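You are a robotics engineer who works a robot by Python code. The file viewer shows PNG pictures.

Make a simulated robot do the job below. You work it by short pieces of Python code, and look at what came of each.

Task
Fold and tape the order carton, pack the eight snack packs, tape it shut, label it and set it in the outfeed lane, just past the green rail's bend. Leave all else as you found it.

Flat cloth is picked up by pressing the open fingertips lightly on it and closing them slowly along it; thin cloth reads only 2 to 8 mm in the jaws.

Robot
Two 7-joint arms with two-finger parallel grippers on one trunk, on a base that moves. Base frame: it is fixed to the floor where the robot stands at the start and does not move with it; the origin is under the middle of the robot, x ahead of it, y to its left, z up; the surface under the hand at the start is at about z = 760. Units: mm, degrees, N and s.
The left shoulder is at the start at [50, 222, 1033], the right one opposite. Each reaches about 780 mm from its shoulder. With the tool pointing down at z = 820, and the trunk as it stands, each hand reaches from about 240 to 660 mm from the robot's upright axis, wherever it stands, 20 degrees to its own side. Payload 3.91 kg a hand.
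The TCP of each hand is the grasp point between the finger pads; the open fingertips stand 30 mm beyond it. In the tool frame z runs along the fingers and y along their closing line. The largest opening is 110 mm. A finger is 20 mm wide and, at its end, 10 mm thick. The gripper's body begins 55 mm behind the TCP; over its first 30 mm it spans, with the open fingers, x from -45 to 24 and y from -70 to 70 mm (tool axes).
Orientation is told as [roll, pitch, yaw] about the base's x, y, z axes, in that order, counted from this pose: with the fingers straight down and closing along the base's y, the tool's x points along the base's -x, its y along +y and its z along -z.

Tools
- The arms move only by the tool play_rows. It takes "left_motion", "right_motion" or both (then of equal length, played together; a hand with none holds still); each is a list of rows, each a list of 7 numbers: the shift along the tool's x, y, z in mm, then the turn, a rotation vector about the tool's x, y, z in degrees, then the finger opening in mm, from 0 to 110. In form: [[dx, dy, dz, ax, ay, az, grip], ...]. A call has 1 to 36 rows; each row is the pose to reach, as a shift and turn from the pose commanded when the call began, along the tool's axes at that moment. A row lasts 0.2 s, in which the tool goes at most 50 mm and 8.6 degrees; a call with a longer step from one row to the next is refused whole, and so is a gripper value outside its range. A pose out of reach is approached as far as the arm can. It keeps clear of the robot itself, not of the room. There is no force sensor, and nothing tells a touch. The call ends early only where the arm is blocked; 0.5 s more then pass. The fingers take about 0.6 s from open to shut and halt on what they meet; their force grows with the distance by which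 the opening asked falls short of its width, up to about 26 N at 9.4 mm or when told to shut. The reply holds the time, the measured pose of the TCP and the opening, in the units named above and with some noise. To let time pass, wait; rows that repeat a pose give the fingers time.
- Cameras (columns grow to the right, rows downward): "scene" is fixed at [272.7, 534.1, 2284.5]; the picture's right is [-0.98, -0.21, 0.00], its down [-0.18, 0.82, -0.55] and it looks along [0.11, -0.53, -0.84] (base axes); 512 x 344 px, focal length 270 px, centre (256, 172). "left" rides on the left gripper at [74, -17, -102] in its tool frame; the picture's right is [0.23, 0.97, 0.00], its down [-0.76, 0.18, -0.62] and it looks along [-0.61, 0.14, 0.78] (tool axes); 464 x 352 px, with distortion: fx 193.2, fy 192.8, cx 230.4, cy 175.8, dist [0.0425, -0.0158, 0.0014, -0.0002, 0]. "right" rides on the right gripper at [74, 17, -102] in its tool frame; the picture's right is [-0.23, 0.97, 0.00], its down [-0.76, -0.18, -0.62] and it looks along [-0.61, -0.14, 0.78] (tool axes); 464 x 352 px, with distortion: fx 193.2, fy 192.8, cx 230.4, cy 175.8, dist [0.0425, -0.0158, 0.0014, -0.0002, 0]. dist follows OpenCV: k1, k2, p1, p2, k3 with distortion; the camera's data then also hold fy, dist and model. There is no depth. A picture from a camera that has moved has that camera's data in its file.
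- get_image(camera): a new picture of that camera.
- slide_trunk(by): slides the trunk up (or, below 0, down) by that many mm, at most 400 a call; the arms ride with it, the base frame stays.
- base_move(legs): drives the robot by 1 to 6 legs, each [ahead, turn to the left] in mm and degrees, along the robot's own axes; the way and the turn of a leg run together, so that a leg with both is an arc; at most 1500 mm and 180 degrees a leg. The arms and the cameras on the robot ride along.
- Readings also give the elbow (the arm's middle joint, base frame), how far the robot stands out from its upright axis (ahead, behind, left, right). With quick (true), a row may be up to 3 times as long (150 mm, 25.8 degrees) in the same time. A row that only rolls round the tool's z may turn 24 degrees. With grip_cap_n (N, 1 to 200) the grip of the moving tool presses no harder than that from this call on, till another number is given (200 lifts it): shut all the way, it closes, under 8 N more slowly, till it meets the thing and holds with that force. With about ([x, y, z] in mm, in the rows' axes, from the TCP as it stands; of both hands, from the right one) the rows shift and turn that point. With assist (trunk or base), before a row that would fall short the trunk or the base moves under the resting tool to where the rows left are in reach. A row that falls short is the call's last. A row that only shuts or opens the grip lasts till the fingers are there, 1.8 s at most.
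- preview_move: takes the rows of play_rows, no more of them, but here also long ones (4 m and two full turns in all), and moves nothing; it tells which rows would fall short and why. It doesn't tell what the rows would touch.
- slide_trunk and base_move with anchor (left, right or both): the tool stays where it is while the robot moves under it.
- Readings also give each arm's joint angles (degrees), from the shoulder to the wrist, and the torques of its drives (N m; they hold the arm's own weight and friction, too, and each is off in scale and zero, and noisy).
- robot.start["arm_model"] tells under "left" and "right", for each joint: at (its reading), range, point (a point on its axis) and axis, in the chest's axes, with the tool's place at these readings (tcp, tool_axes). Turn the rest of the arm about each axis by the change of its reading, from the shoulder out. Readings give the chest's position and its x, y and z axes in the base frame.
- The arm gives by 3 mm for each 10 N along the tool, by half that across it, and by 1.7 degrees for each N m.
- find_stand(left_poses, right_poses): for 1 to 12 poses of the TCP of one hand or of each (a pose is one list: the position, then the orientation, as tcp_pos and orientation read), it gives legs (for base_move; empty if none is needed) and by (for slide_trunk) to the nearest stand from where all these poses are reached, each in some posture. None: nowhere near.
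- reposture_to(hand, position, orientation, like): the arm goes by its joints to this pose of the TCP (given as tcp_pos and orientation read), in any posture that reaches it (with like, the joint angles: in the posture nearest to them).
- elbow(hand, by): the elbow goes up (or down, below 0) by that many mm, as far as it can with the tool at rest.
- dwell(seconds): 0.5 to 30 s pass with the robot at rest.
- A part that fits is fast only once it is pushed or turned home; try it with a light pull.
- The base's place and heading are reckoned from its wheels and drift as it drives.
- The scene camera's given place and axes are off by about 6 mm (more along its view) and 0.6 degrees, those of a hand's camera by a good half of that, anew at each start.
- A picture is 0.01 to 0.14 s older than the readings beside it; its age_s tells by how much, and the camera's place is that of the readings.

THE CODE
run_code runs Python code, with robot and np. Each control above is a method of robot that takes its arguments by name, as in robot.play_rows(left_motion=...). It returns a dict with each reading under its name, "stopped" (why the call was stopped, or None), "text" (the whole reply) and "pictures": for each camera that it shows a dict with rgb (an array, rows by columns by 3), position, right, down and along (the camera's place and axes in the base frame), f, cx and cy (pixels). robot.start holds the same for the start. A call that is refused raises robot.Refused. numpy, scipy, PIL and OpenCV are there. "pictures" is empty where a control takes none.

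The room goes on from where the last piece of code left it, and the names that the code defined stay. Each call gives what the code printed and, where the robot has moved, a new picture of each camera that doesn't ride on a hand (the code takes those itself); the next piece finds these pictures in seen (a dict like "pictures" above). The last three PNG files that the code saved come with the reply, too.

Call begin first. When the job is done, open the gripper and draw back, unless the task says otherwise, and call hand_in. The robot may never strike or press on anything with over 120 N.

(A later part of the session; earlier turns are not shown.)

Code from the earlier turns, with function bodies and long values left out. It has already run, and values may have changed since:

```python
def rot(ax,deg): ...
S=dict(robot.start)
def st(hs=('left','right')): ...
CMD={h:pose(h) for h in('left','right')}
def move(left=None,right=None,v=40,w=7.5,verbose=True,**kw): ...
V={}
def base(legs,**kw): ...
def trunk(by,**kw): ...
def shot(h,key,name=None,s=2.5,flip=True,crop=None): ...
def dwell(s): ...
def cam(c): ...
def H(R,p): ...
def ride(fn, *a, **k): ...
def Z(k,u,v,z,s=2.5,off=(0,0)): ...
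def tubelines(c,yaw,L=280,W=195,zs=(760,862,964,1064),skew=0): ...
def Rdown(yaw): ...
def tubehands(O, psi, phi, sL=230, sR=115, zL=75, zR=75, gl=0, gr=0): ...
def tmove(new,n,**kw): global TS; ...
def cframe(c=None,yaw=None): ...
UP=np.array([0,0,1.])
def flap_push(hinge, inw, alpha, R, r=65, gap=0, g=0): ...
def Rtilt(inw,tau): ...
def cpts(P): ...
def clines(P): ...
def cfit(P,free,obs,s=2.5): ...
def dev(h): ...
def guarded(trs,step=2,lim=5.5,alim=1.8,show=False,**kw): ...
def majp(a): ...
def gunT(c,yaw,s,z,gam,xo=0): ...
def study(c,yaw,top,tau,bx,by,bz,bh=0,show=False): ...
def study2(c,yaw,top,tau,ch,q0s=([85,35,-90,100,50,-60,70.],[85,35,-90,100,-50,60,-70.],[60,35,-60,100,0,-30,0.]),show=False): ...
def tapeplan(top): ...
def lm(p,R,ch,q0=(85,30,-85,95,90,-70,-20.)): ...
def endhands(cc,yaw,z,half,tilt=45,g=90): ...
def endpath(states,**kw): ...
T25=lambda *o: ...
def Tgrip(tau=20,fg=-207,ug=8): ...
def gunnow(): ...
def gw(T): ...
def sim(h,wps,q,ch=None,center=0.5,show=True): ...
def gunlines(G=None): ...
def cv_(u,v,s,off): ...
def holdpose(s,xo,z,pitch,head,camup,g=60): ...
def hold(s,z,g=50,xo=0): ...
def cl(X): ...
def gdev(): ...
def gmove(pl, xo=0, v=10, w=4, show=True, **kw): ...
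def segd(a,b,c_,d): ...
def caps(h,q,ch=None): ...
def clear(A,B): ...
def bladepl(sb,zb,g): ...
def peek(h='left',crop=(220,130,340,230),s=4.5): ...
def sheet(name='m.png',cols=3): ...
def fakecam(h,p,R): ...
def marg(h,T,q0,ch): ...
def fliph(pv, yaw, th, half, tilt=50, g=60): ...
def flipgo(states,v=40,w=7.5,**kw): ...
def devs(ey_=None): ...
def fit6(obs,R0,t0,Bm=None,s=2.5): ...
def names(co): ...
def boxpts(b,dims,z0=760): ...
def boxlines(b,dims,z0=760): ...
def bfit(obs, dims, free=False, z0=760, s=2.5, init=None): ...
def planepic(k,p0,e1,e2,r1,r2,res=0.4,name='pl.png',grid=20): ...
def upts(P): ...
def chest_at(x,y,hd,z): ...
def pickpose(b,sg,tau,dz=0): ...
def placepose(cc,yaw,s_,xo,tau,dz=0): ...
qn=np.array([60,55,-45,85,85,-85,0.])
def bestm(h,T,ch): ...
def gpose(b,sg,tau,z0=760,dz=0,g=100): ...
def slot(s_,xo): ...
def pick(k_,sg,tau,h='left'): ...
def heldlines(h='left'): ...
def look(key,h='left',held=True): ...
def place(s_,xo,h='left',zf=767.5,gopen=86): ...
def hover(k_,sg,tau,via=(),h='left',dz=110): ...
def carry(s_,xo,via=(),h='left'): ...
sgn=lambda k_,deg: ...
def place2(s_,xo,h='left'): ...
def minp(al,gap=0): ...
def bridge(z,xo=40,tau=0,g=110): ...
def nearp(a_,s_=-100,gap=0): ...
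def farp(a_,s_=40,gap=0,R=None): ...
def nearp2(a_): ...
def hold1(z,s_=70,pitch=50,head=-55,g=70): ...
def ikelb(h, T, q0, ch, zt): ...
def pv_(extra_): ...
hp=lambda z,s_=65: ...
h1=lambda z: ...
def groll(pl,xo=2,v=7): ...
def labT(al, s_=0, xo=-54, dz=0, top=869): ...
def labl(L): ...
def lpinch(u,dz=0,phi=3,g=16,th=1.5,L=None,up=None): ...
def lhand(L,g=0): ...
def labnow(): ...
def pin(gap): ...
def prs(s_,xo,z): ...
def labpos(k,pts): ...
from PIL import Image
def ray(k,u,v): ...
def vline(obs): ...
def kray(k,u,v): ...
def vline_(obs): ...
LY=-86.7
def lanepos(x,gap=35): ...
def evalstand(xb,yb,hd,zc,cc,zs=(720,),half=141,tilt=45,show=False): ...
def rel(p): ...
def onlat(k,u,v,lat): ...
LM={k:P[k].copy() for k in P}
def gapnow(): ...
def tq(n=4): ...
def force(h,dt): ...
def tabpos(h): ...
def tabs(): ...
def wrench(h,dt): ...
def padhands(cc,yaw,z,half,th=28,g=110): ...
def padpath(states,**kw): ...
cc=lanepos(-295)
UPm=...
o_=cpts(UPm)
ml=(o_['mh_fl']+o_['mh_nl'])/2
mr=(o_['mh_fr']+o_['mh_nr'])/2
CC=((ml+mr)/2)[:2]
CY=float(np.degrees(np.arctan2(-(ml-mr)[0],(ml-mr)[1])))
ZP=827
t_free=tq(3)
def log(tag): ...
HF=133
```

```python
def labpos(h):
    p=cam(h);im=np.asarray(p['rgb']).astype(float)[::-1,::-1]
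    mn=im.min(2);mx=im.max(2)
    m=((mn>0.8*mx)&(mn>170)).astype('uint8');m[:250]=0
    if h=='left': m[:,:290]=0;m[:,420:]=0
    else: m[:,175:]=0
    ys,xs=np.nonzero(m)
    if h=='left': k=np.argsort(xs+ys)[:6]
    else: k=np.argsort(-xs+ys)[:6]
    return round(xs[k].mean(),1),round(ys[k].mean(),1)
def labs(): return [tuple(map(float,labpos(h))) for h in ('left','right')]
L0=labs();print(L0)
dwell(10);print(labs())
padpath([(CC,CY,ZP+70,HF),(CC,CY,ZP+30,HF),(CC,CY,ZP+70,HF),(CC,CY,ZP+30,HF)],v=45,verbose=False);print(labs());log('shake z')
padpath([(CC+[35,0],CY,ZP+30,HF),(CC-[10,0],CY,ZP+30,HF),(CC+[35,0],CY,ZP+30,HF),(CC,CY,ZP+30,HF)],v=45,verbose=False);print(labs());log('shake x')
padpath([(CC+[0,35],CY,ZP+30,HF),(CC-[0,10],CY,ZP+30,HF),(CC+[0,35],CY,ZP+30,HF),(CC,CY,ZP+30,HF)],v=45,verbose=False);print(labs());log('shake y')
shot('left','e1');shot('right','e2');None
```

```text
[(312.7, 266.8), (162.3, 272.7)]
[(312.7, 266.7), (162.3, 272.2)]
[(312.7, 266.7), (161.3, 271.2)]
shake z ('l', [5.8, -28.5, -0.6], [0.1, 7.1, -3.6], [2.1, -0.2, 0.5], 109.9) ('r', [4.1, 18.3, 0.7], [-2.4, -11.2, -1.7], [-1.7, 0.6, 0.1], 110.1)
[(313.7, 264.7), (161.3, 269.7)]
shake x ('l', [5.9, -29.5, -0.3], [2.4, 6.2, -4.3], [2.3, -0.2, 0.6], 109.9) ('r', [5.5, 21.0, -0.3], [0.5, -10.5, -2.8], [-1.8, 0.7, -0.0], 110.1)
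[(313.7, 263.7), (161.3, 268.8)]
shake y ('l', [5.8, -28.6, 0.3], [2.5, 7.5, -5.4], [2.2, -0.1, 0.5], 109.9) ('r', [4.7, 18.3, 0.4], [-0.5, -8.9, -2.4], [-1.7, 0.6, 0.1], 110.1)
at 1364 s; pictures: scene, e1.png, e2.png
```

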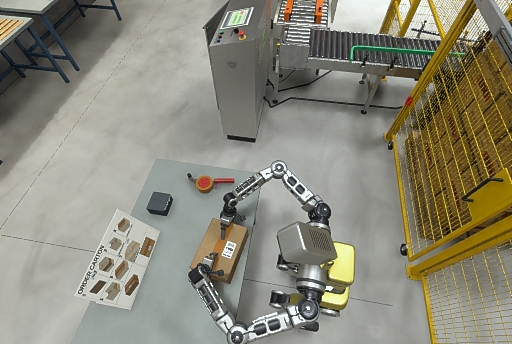

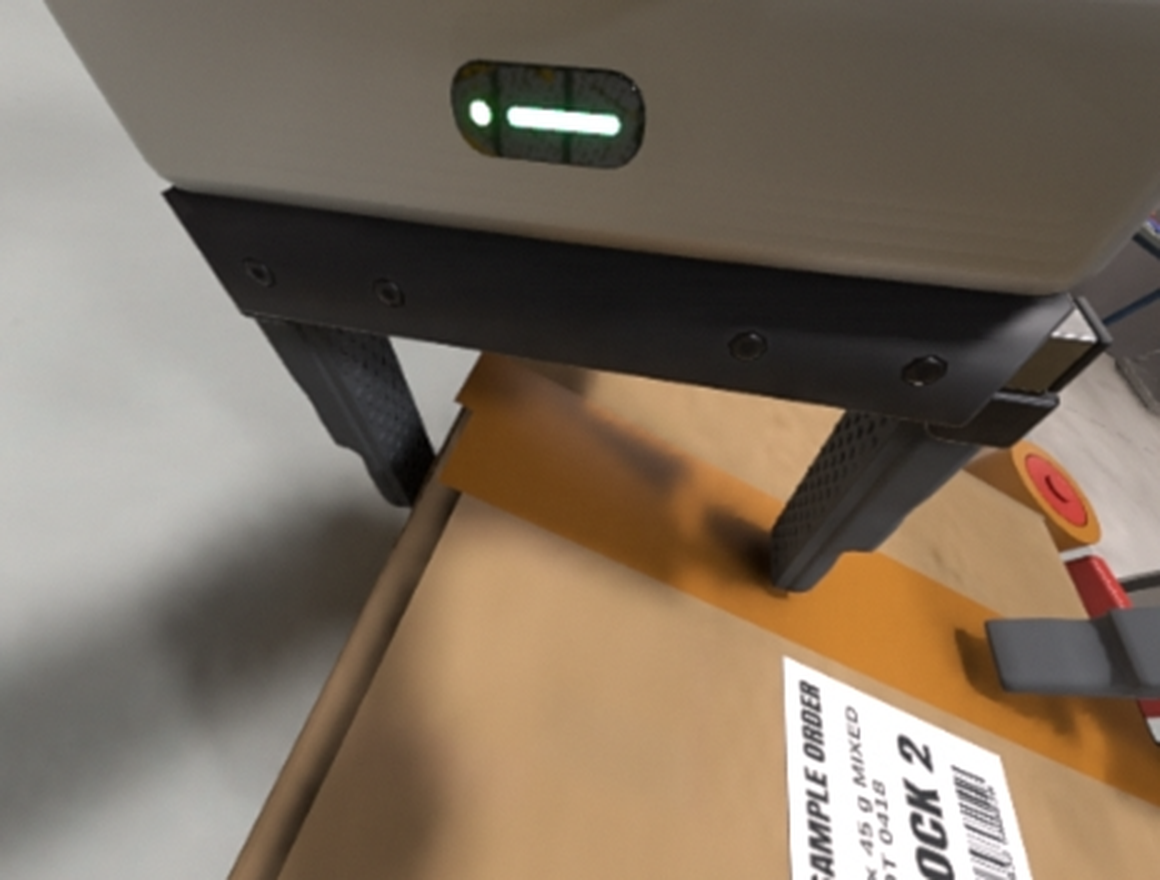

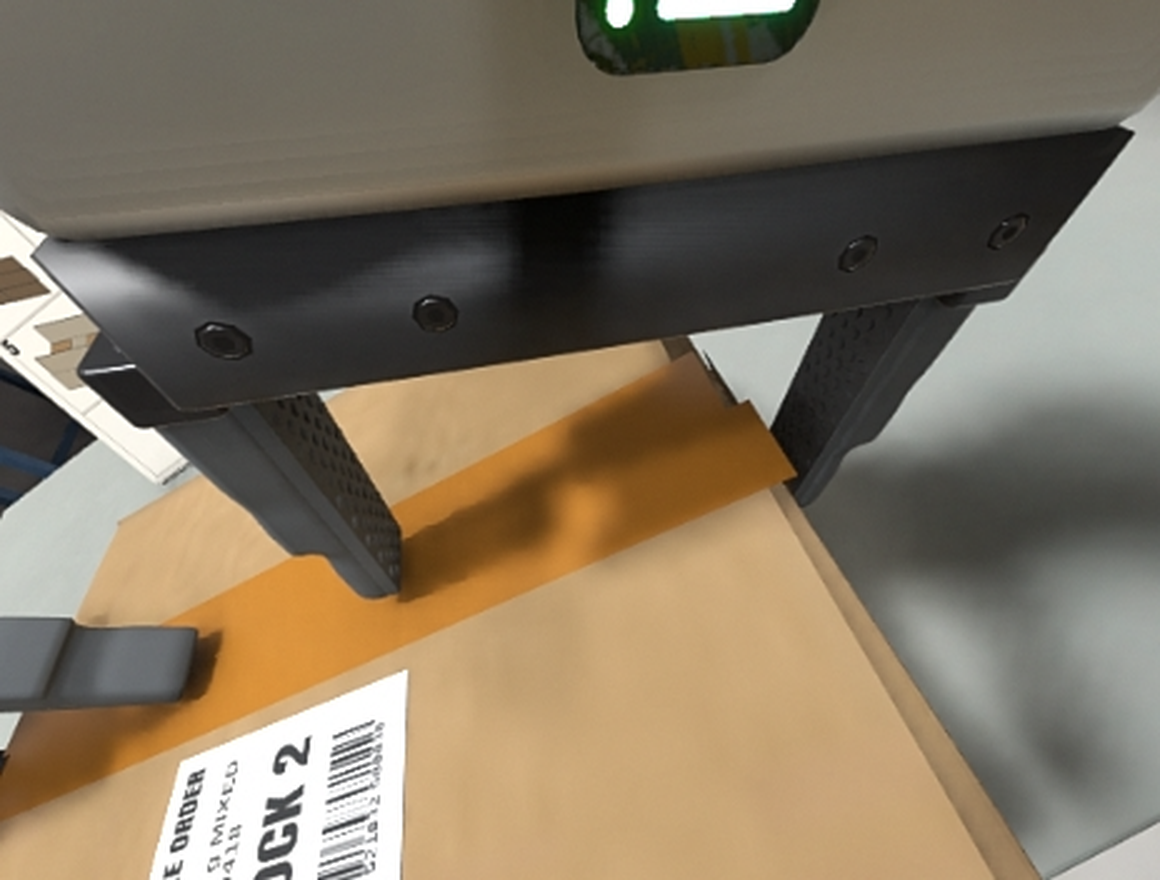

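```python
TH=26
padpath([(CC,CY,ZP+30,HF,27),(CC,CY,ZP+30,HF,TH)],v=5,w=1,verbose=False);print(labs());log('th')
bx,by,hd=S['robot x, y, heading'];Rb=rot([0,0,1],hd)
C1=(np.array([bx,by,0])+Rb@np.array([500,0,0]))[:2];Y1=hd
padpath([(CC+(C1-CC)*t,CY+(Y1-CY)*t,ZP+30+10*t,HF,TH) for t in np.linspace(0,1,6)[1:]],v=8,w=1.5,verbose=False)
CC=C1;CY=Y1;ZH=ZP+40;c,ex,ey=cframe(CC,CY)
print(labs());log('sq')
def ridec(fn,*a,**k):
    global CC,CY,ZH,c,ex,ey
    dR,t,yw=ride(fn,*a,**k)
    p=dR@np.array([CC[0],CC[1],ZH])+t;CC=p[:2];ZH=p[2];CY=CY+yw;c,ex,ey=cframe(CC,CY)
    print('carton',CC.round(1),round(CY,1),round(ZH,1),labs(),devs(),S['stands out'])
ridec(trunk,40)
shot('left','e1');shot('right','e2');st()
```

```text
[(315.7, 262.7), (159.3, 266.7)]
th ('l', [5.9, -28.3, -1.3], [0.7, 7.7, -4.5], [1.7, -0.0, 0.5], 109.9) ('r', [4.4, 18.8, 1.1], [0.5, -10.8, -2.2], [-1.9, 0.5, -0.0], 110.1)
[(314.7, 262.7), (158.5, 266.3)]
sq ('l', [9.0, -31.7, -1.7], [1.7, 7.9, -3.6], [1.9, -0.1, 0.3], 109.9) ('r', [0.9, 19.0, 2.5], [0.1, -9.6, -4.2], [-2.0, 0.1, -0.1], 110.1)
trunk [53.7, 147.7, 1089.3] None [-333.0, 149.0]
carton [553.6 141.6] -0.8 906.0 [(315.2, 262.7), (159.3, 266.7)] {'left': (7.8, [1.6, 7.7, -5.1], [1.8, -0.0, 0.4]), 'right': (-9.5, [0.2, -9.5, -2.7], [-2.0, 0.1, -0.1])} [550.0, 293.0, 453.0, 450.0]
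left [556.5, 245.8, 951.5] [-24.2, 0.0, -0.4] w 109.9 q [83.8, 36.3, -73.9, 86.6, 99.8, -83.4, 50.2]
right [552.4, 35.6, 953.9] [24.0, 0.1, -0.9] w 110.1 q [110.3, 34.9, -112.9, 86.4, 125.5, -63.7, 41.1]
at 1367 s; pictures: scene, e1.png, e2.png
```

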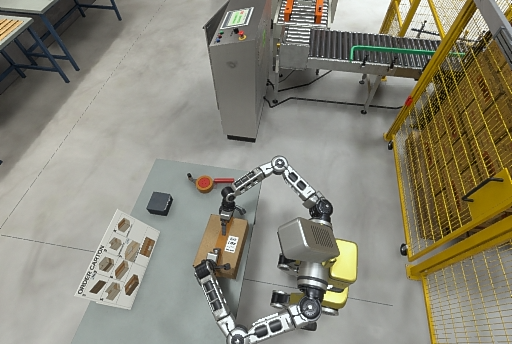

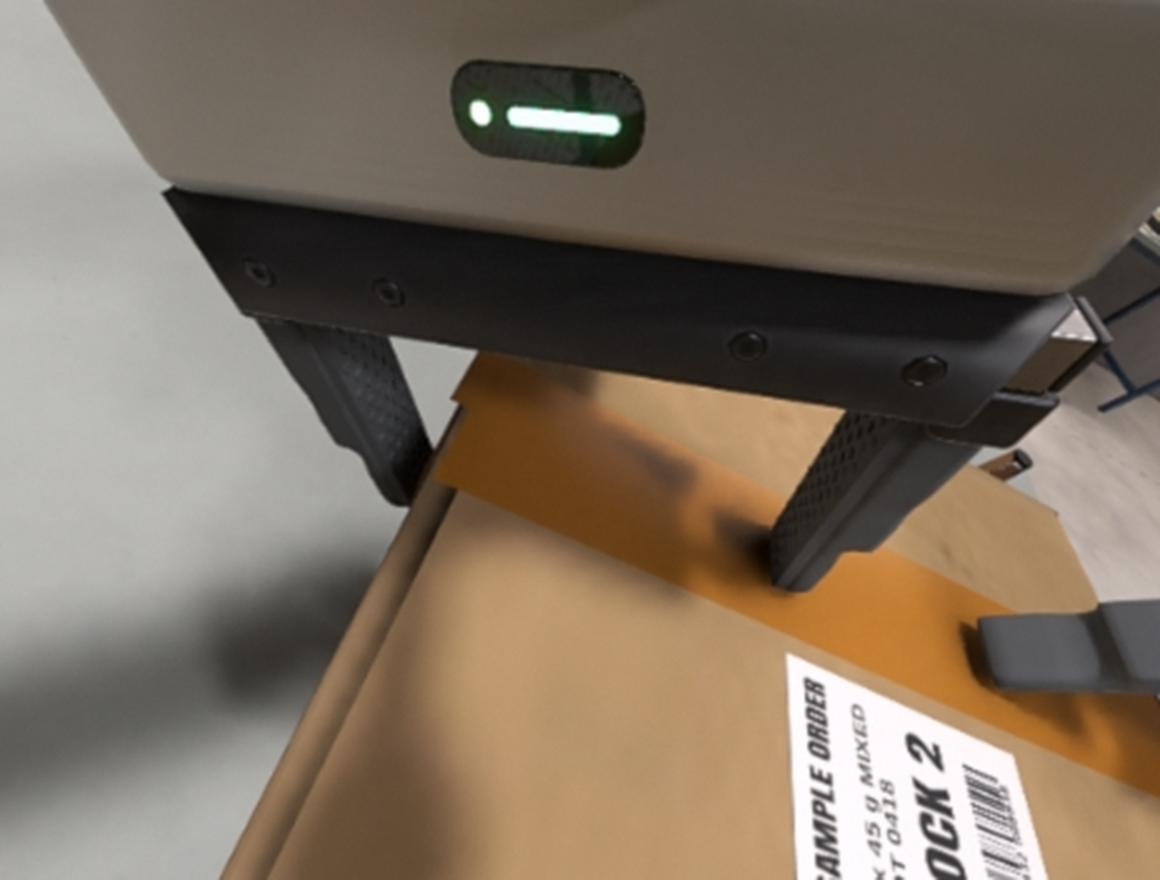

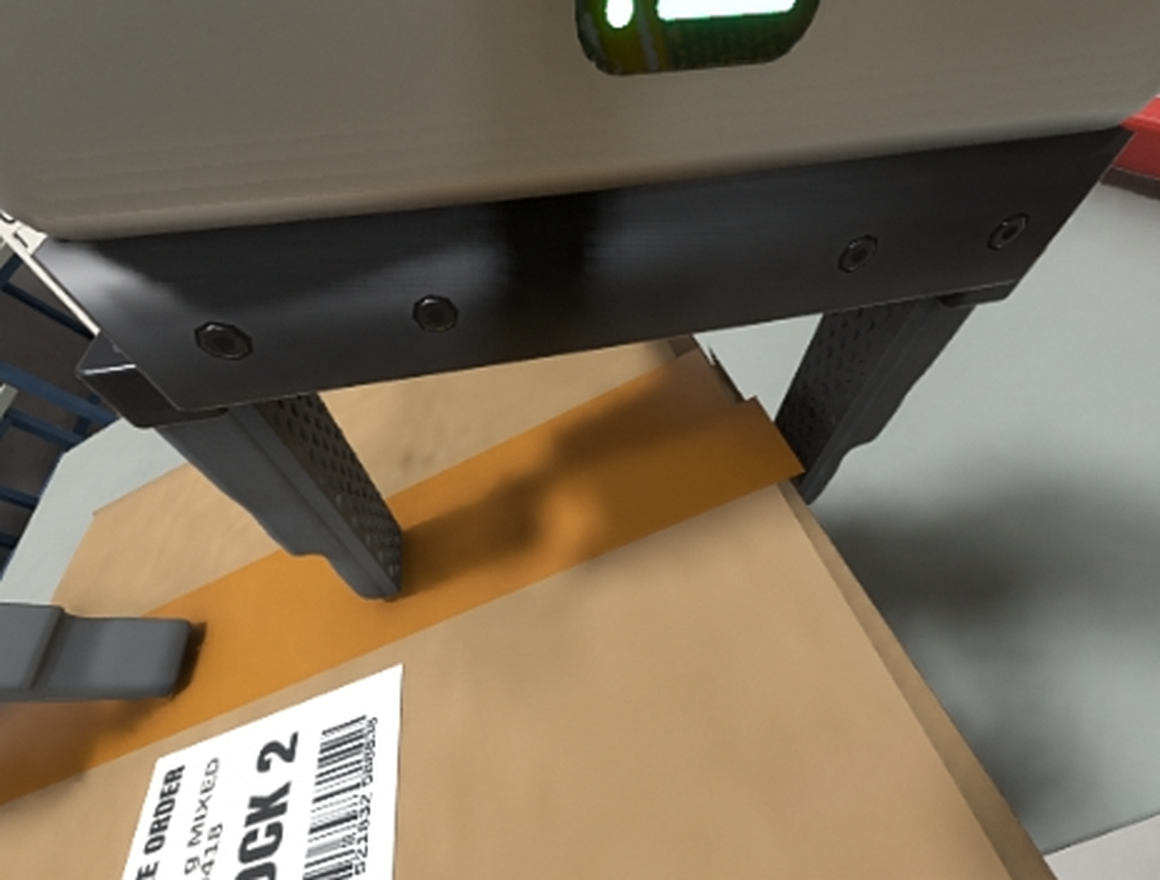

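```python
ridec(base,[[-110,0]])
ridec(base,[[0,-30]])
ridec(base,[[0,-60]])
shot('left','e1');shot('right','e2');None
```

```text
base [-55.4, 151.5, -1.0] None [-55.5, 149.8, 1088.3]
carton [443.8 142.3] -0.9 907.7 [(314.7, 262.7), (158.3, 266.7)] {'left': (7.6, [1.2, 7.5, -4.3], [1.9, 0.3, 0.6]), 'right': (-9.3, [0.6, -9.3, -3.5], [-2.0, 0.0, -0.1])} [549.0, 293.0, 452.0, 450.0]
base [-55.1, 149.4, -30.6] None [-55.7, 149.5, 1088.3]
carton [ 375.1 -105.2] -30.5 907.2 [(314.7, 262.7), (158.3, 266.7)] {'left': (7.8, [4.9, 6.2, -4.5], [1.8, -0.7, 0.6]), 'right': (-9.5, [-4.2, -8.6, -3.4], [-1.7, 1.0, -0.1])} [550.0, 293.0, 452.0, 450.0]
base [-55.9, 148.0, -90.3] None [-56.9, 149.9, 1088.4]
carton [ -58.6 -350.9] -90.3 907.7 [(314.8, 262.2), (158.3, 266.7)] {'left': (7.4, [7.4, -0.3, -4.2], [0.3, -2.0, 0.7]), 'right': (-9.2, [-9.2, -1.6, -3.6], [0.1, 2.1, -0.1])} [550.0, 293.0, 452.0, 450.0]
at 1388 s; pictures: scene, e1.png, e2.png
```

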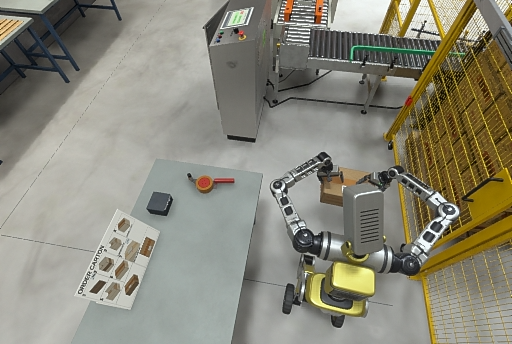

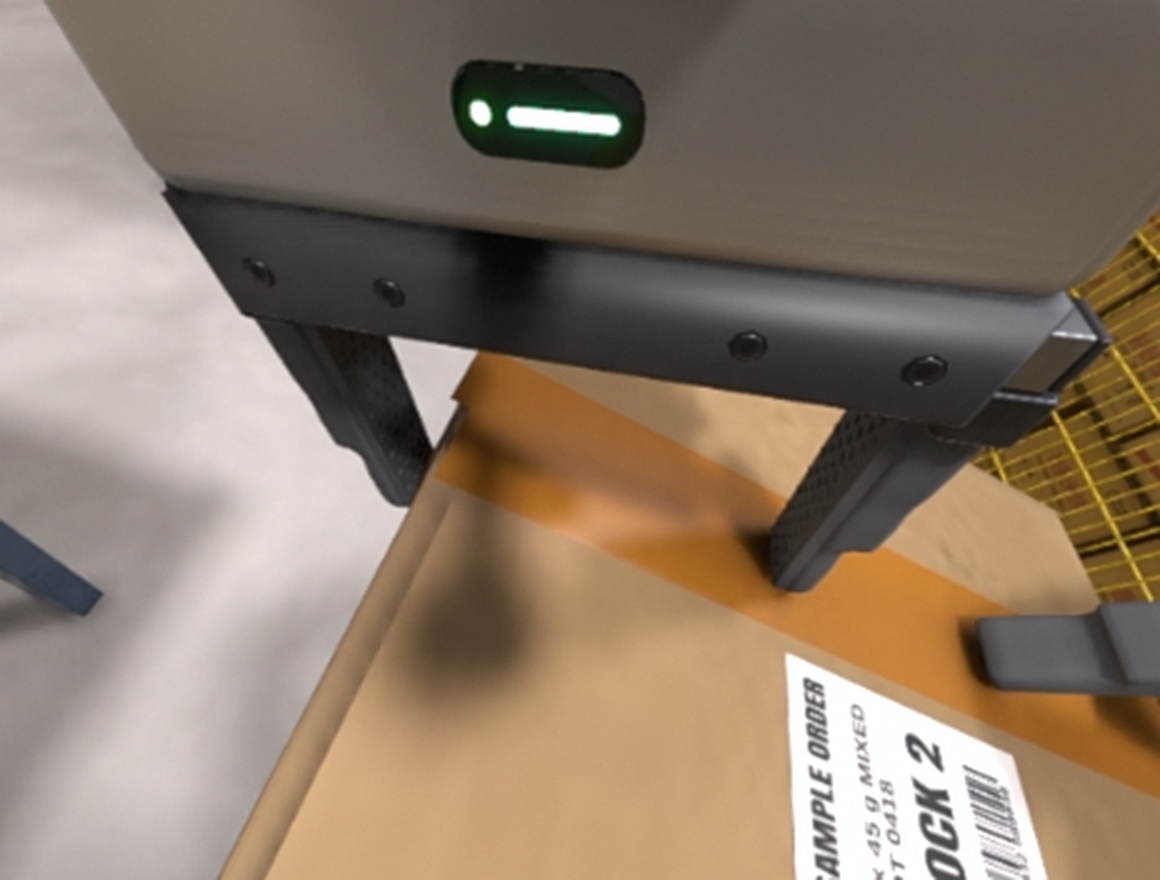

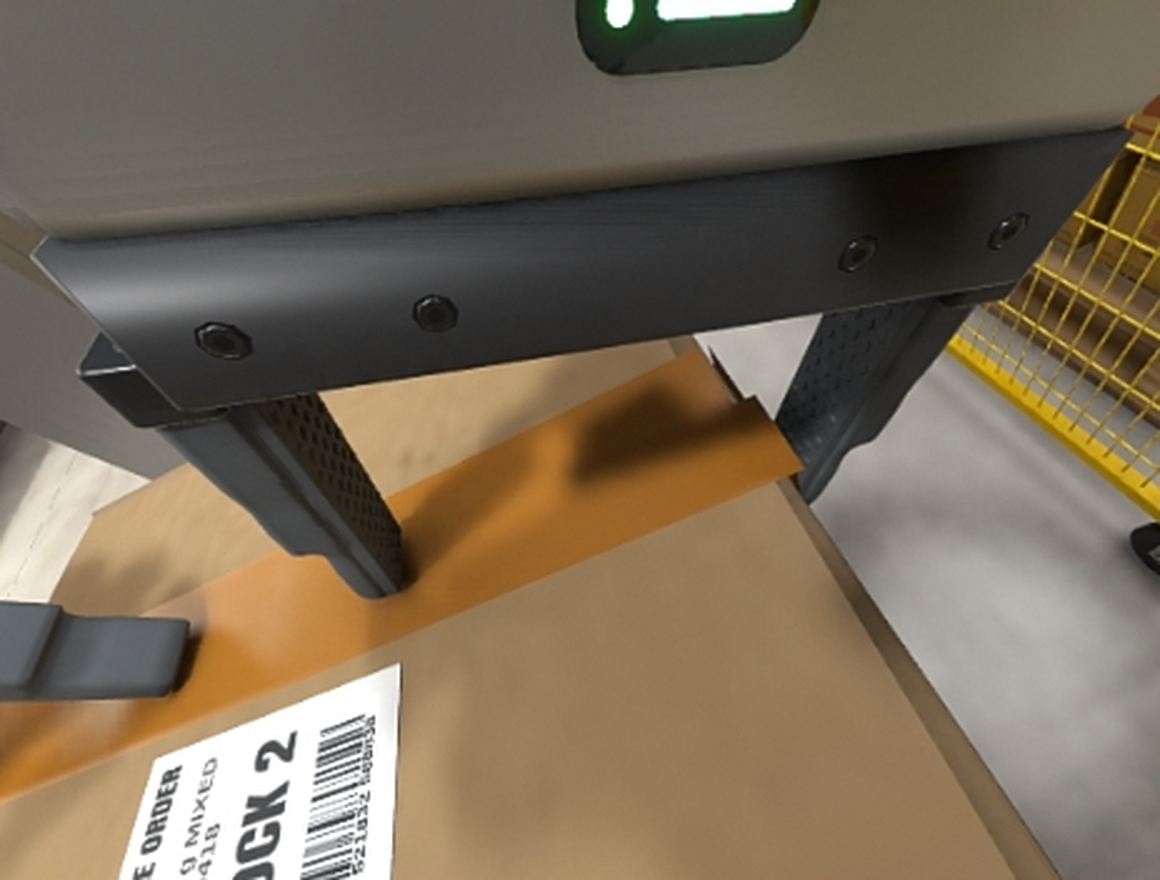

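```python
ridec(base,[[600,-2]])
ridec(base,[[700,0]])
shot('left','e1');shot('right','e2')
r=robot.get_image(camera='scene');V['sc']=r['pictures']['scene']
Image.fromarray(np.asarray(V['sc']['rgb']).astype('uint8')[0:200,230:490]).resize((1300,1000),Image.LANCZOS).save('scene.png')
```

```text
base [-69.1, -441.4, -92.3] None [-68.1, -442.8, 1088.4]
carton [ -91.8 -941.8] -92.7 906.8 [(315.2, 262.7), (158.3, 266.2)] {'left': (7.1, [7.1, -0.9, -3.9], [0.2, -1.9, 0.6]), 'right': (-8.8, [-8.9, -0.9, -4.0], [0.2, 2.1, -0.1])} [550.0, 293.0, 452.0, 450.0]
base [-95.2, -1138.1, -92.7] None [-98.7, -1142.8, 1088.6]
carton [ -119.8 -1642.2] -92.5 906.6 [(314.7, 262.7), (158.3, 266.2)] {'left': (7.5, [7.4, -1.4, -3.7], [0.3, -1.9, 0.6]), 'right': (-9.2, [-9.2, -0.3, -4.2], [0.3, 2.0, -0.2])} [551.0, 293.0, 452.0, 450.0]
at 1410 s; pictures: scene, e1.png, e2.png, scene.png
```

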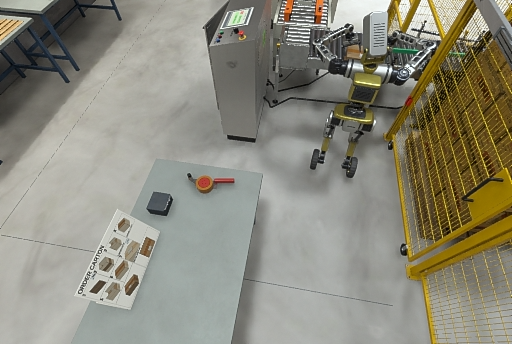

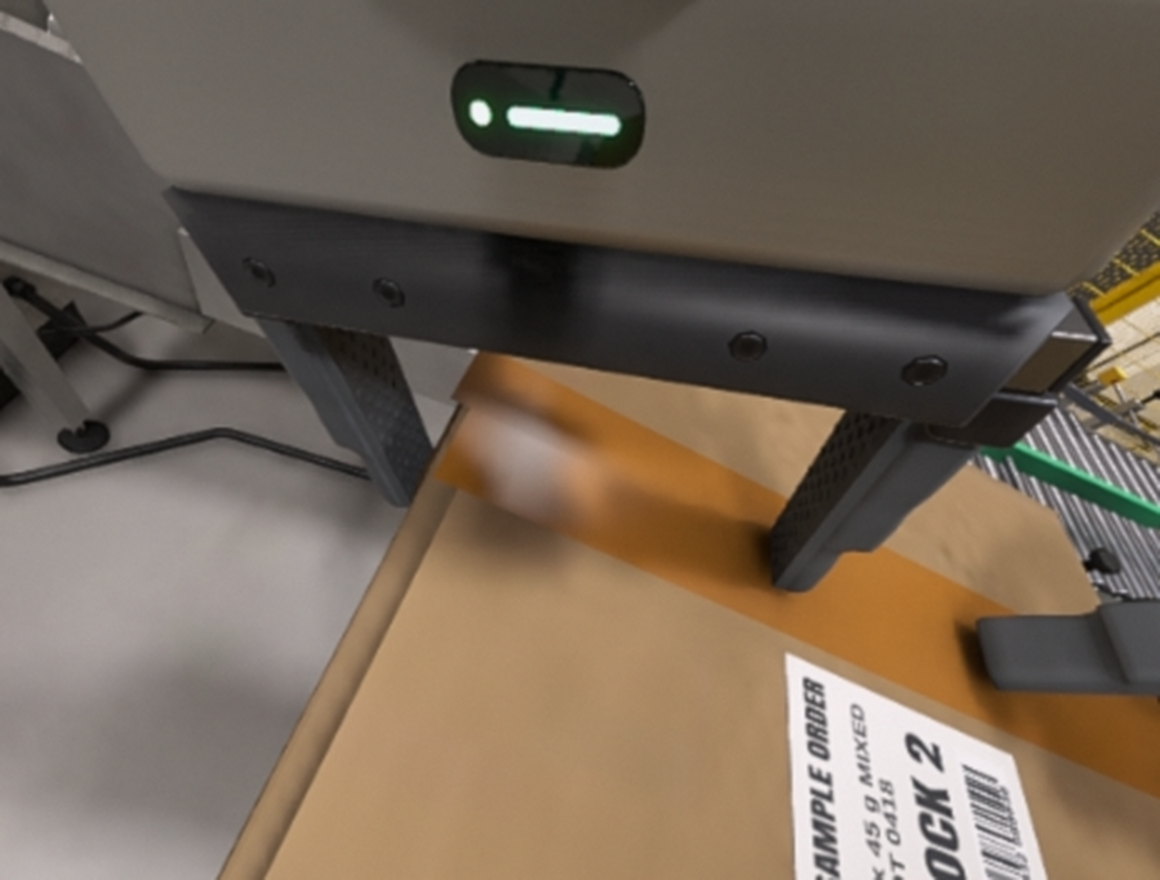

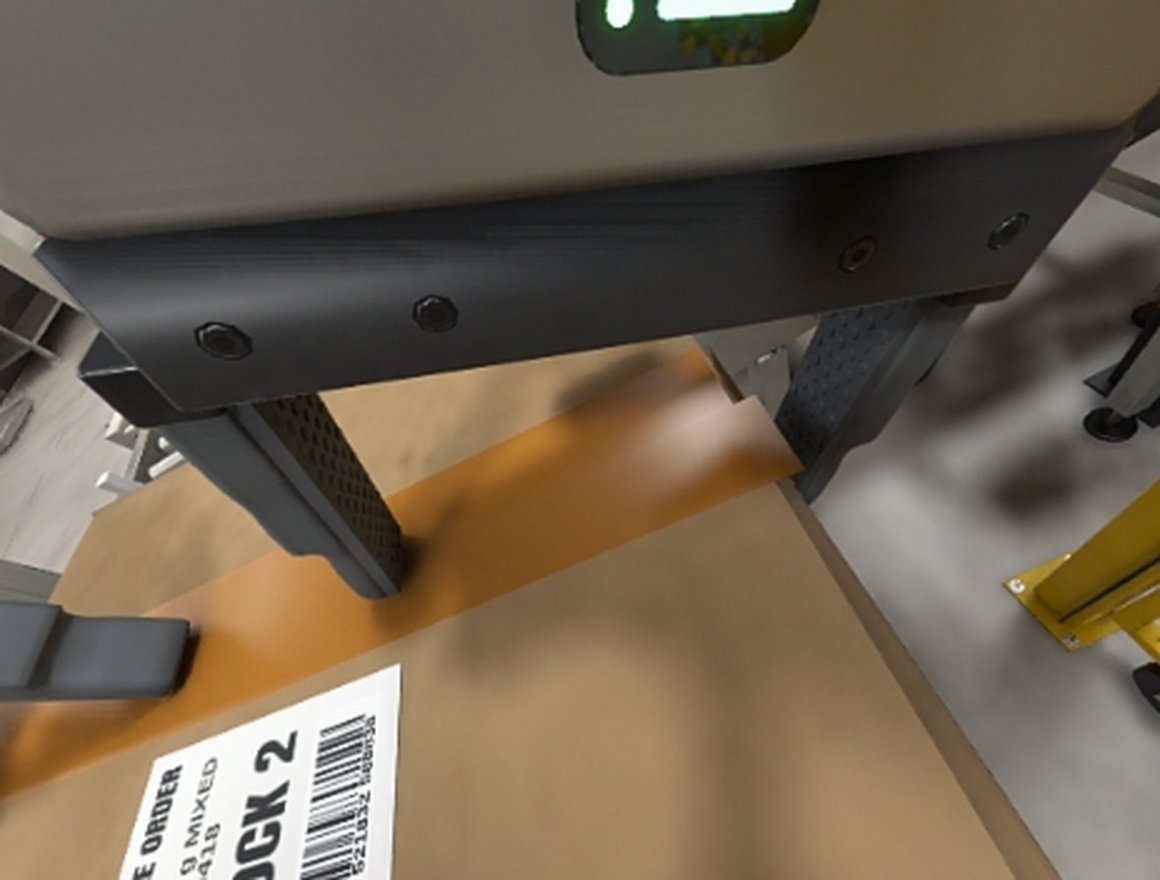

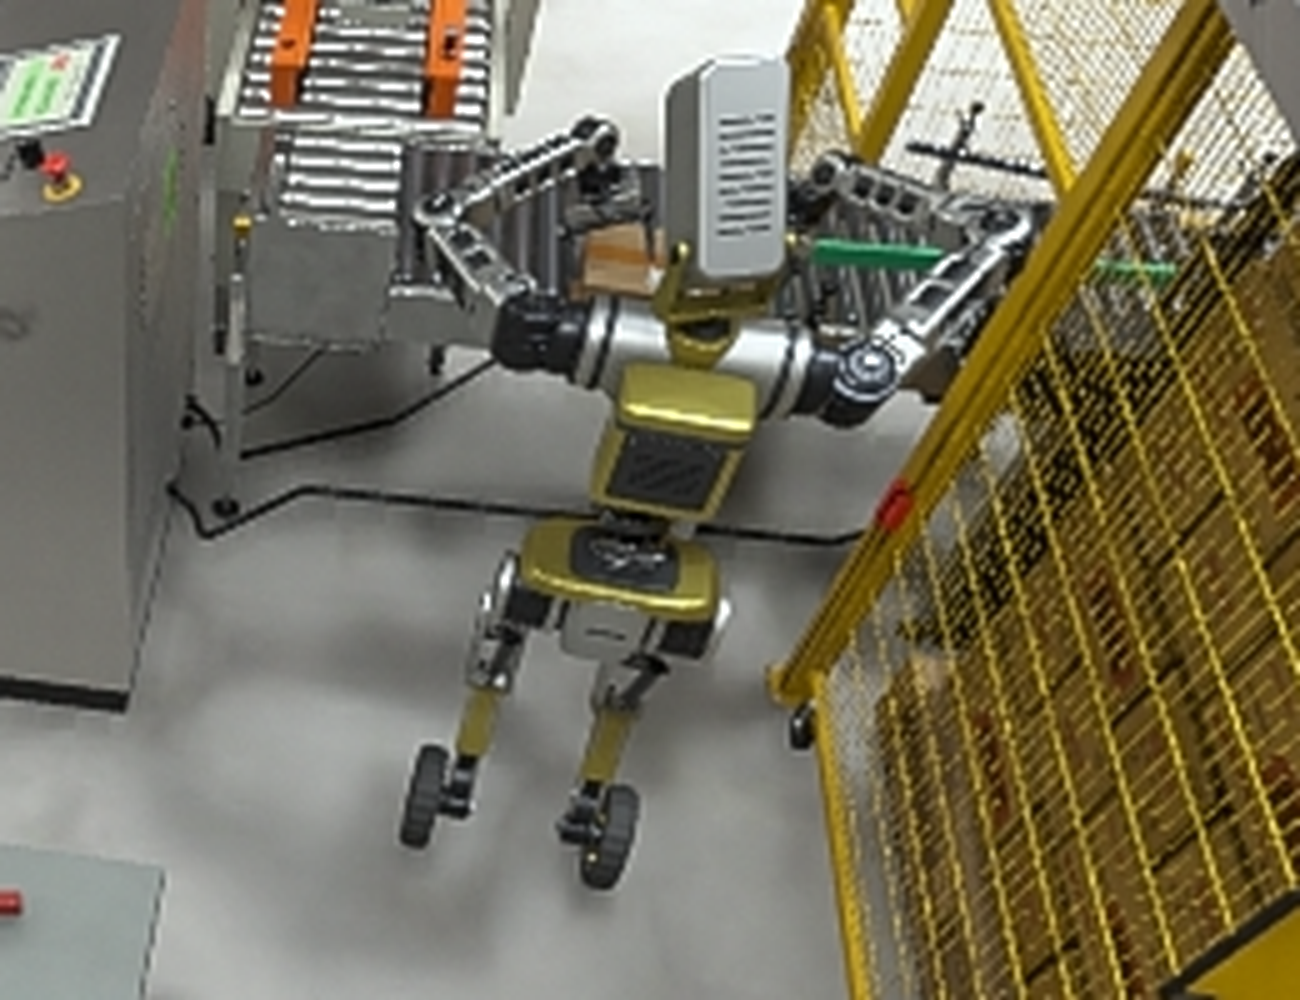

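```python
print('knob2',Z('e1',1102,558,760),'survey',LM['k2'])
print('rail top',Z('e1',1020,444,726),Z('e1',1158,503,726),'survey',LM['bendB'],LM['rod2'])
print('post plate',Z('e2',1004,583,8),Z('e2',1068,653,8),'survey',Z('b2',374,614,8),Z('b2',424,612,8))
print('post base corner',Z('e2',1031,590,8),Z('e2',1062,621,8))
print('left foot',Z('e1',83,437,10), 'right foot',Z('e2',1110,425,10),'survey',Z('b2',333,546,10))
print(S['right_elbow'],S['left_elbow'])
```

```text
knob2 [ -739.6 -1960.1   760. ] survey [ -472.6 -1944.9   758.5]
rail top [ -746.2 -2166.4   726. ] [-1093.4 -2209.7   726. ] survey [ -140.8 -2116.    726.1] [ -457.3 -2127.6   706.7]
post plate [ -620.8 -1715.9     8. ] [ -623.  -1598.7     8. ] survey [ -635.  -1721.4     8. ] [ -637.2 -1603.2     8. ]
post base corner [ -645.4 -1692.8     8. ] [ -648.4 -1639.1     8. ]
left foot [  646.7 -1927.7    10. ] right foot [ -935.4 -1884.2    10. ] survey [ -960.1 -1893.5    10. ]
[-486.4, -1418.9, 1169.8] [275.4, -1460.2, 1069.3]
at 1410 s; pictures: none, as the robot has not moved
```

```python
ridec(base,[[330,0],[0,4]])
print(S['right_elbow'])
shot('left','e1');shot('right','e2');None
```

```text
base [-112.8, -1468.1, -88.6] None [-111.4, -1467.7, 1088.4]
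carton [  -98.3 -1968.2] -88.5 906.9 [(314.7, 262.3), (158.3, 266.7)] {'left': (7.2, [7.2, -0.5, -4.1], [0.3, -2.0, 0.8]), 'right': (-8.9, [-8.9, -1.3, -3.7], [0.0, 2.0, -0.0])} [550.0, 293.0, 452.0, 450.0]
[-481.4, -1767.6, 1170.1]
at 1418 s; pictures: scene, e1.png, e2.png
```

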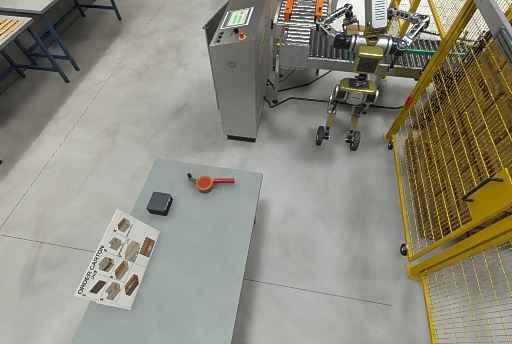

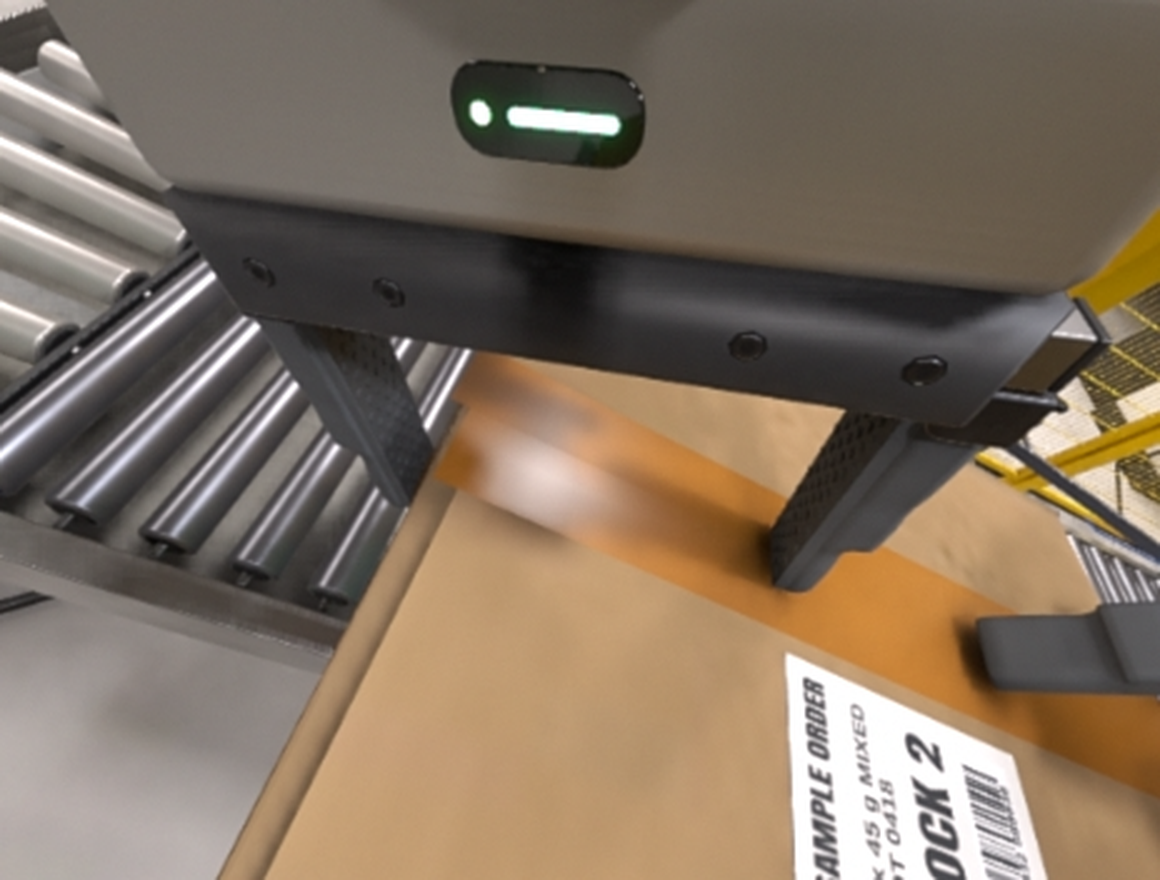

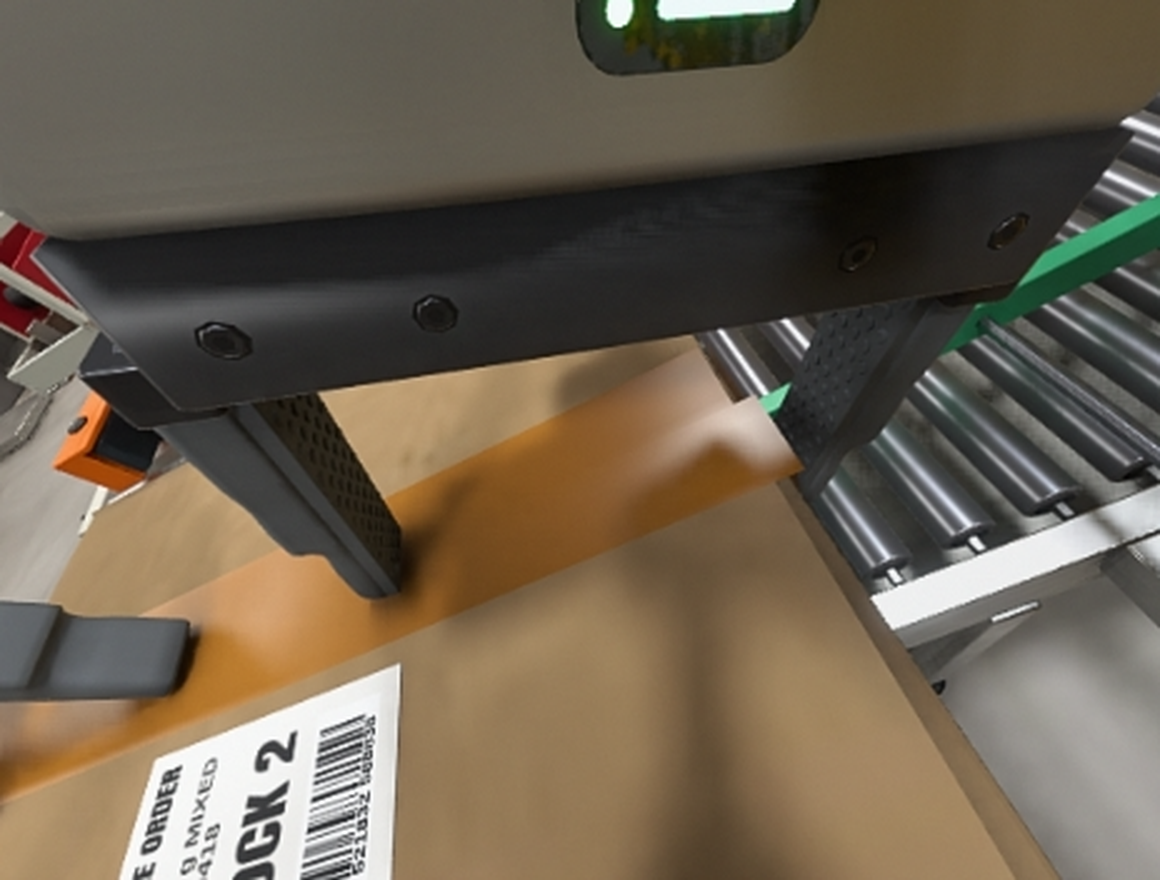

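```python
now={'r2':Z('e1',68,516,634),'r3':Z('e1',164,546,634),'r4':Z('e1',247,576,634),'r5':Z('e1',326,600,634),'rod2':Z('e2',982,322,707)}
for k in now: print(k,now[k],now[k]-LM[k])
print([Z('e2',u,v,634) for u,v in((890,570),(972,538),(1058,505))])
print('rail top far edge',Z('e2',1040,258,726),Z('e2',1158,196,726),Z('e2',775,391,726))
ridec(base,[[235,1]])
print(S['right_elbow'])
shot('left','e1');shot('right','e2');None
```

```text
r2 [  260.4 -1964.8   634. ] [13.3  6.  -1.1]
r3 [  201.2 -1969.3   634. ] [11.6  6.9  1.7]
r4 [  144.3 -1970.9   634. ] [13.7  8.6  1. ]
r5 [   88.3 -1975.4   634. ] [15.8  6.2 -1.2]
rod2 [ -444.  -2123.9   707. ] [13.4  3.7  0.3]
[array([ -317. , -2001.9,   634. ]), array([ -375.2, -2005.4,   634. ]), array([ -432.3, -2008.4,   634. ])]
rail top far edge [ -488.1 -2141.5   726. ] [ -565.6 -2149.2   726. ] [ -296.9 -2126.4   726. ]
base [-100.9, -1701.8, -87.6] None [-103.8, -1702.1, 1089.0]
carton [  -82.6 -2201. ] -87.5 907.1 [(314.8, 262.2), (158.7, 266.5)] {'left': (8.0, [8.1, -1.2, -4.7], [0.3, -2.0, 0.6]), 'right': (-9.7, [-9.7, -0.7, -3.1], [0.0, 2.0, -0.1])} [550.0, 293.0, 452.0, 450.0]
[-471.3, -2008.8, 1168.9]
at 1420 s; pictures: scene, e1.png, e2.png
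```

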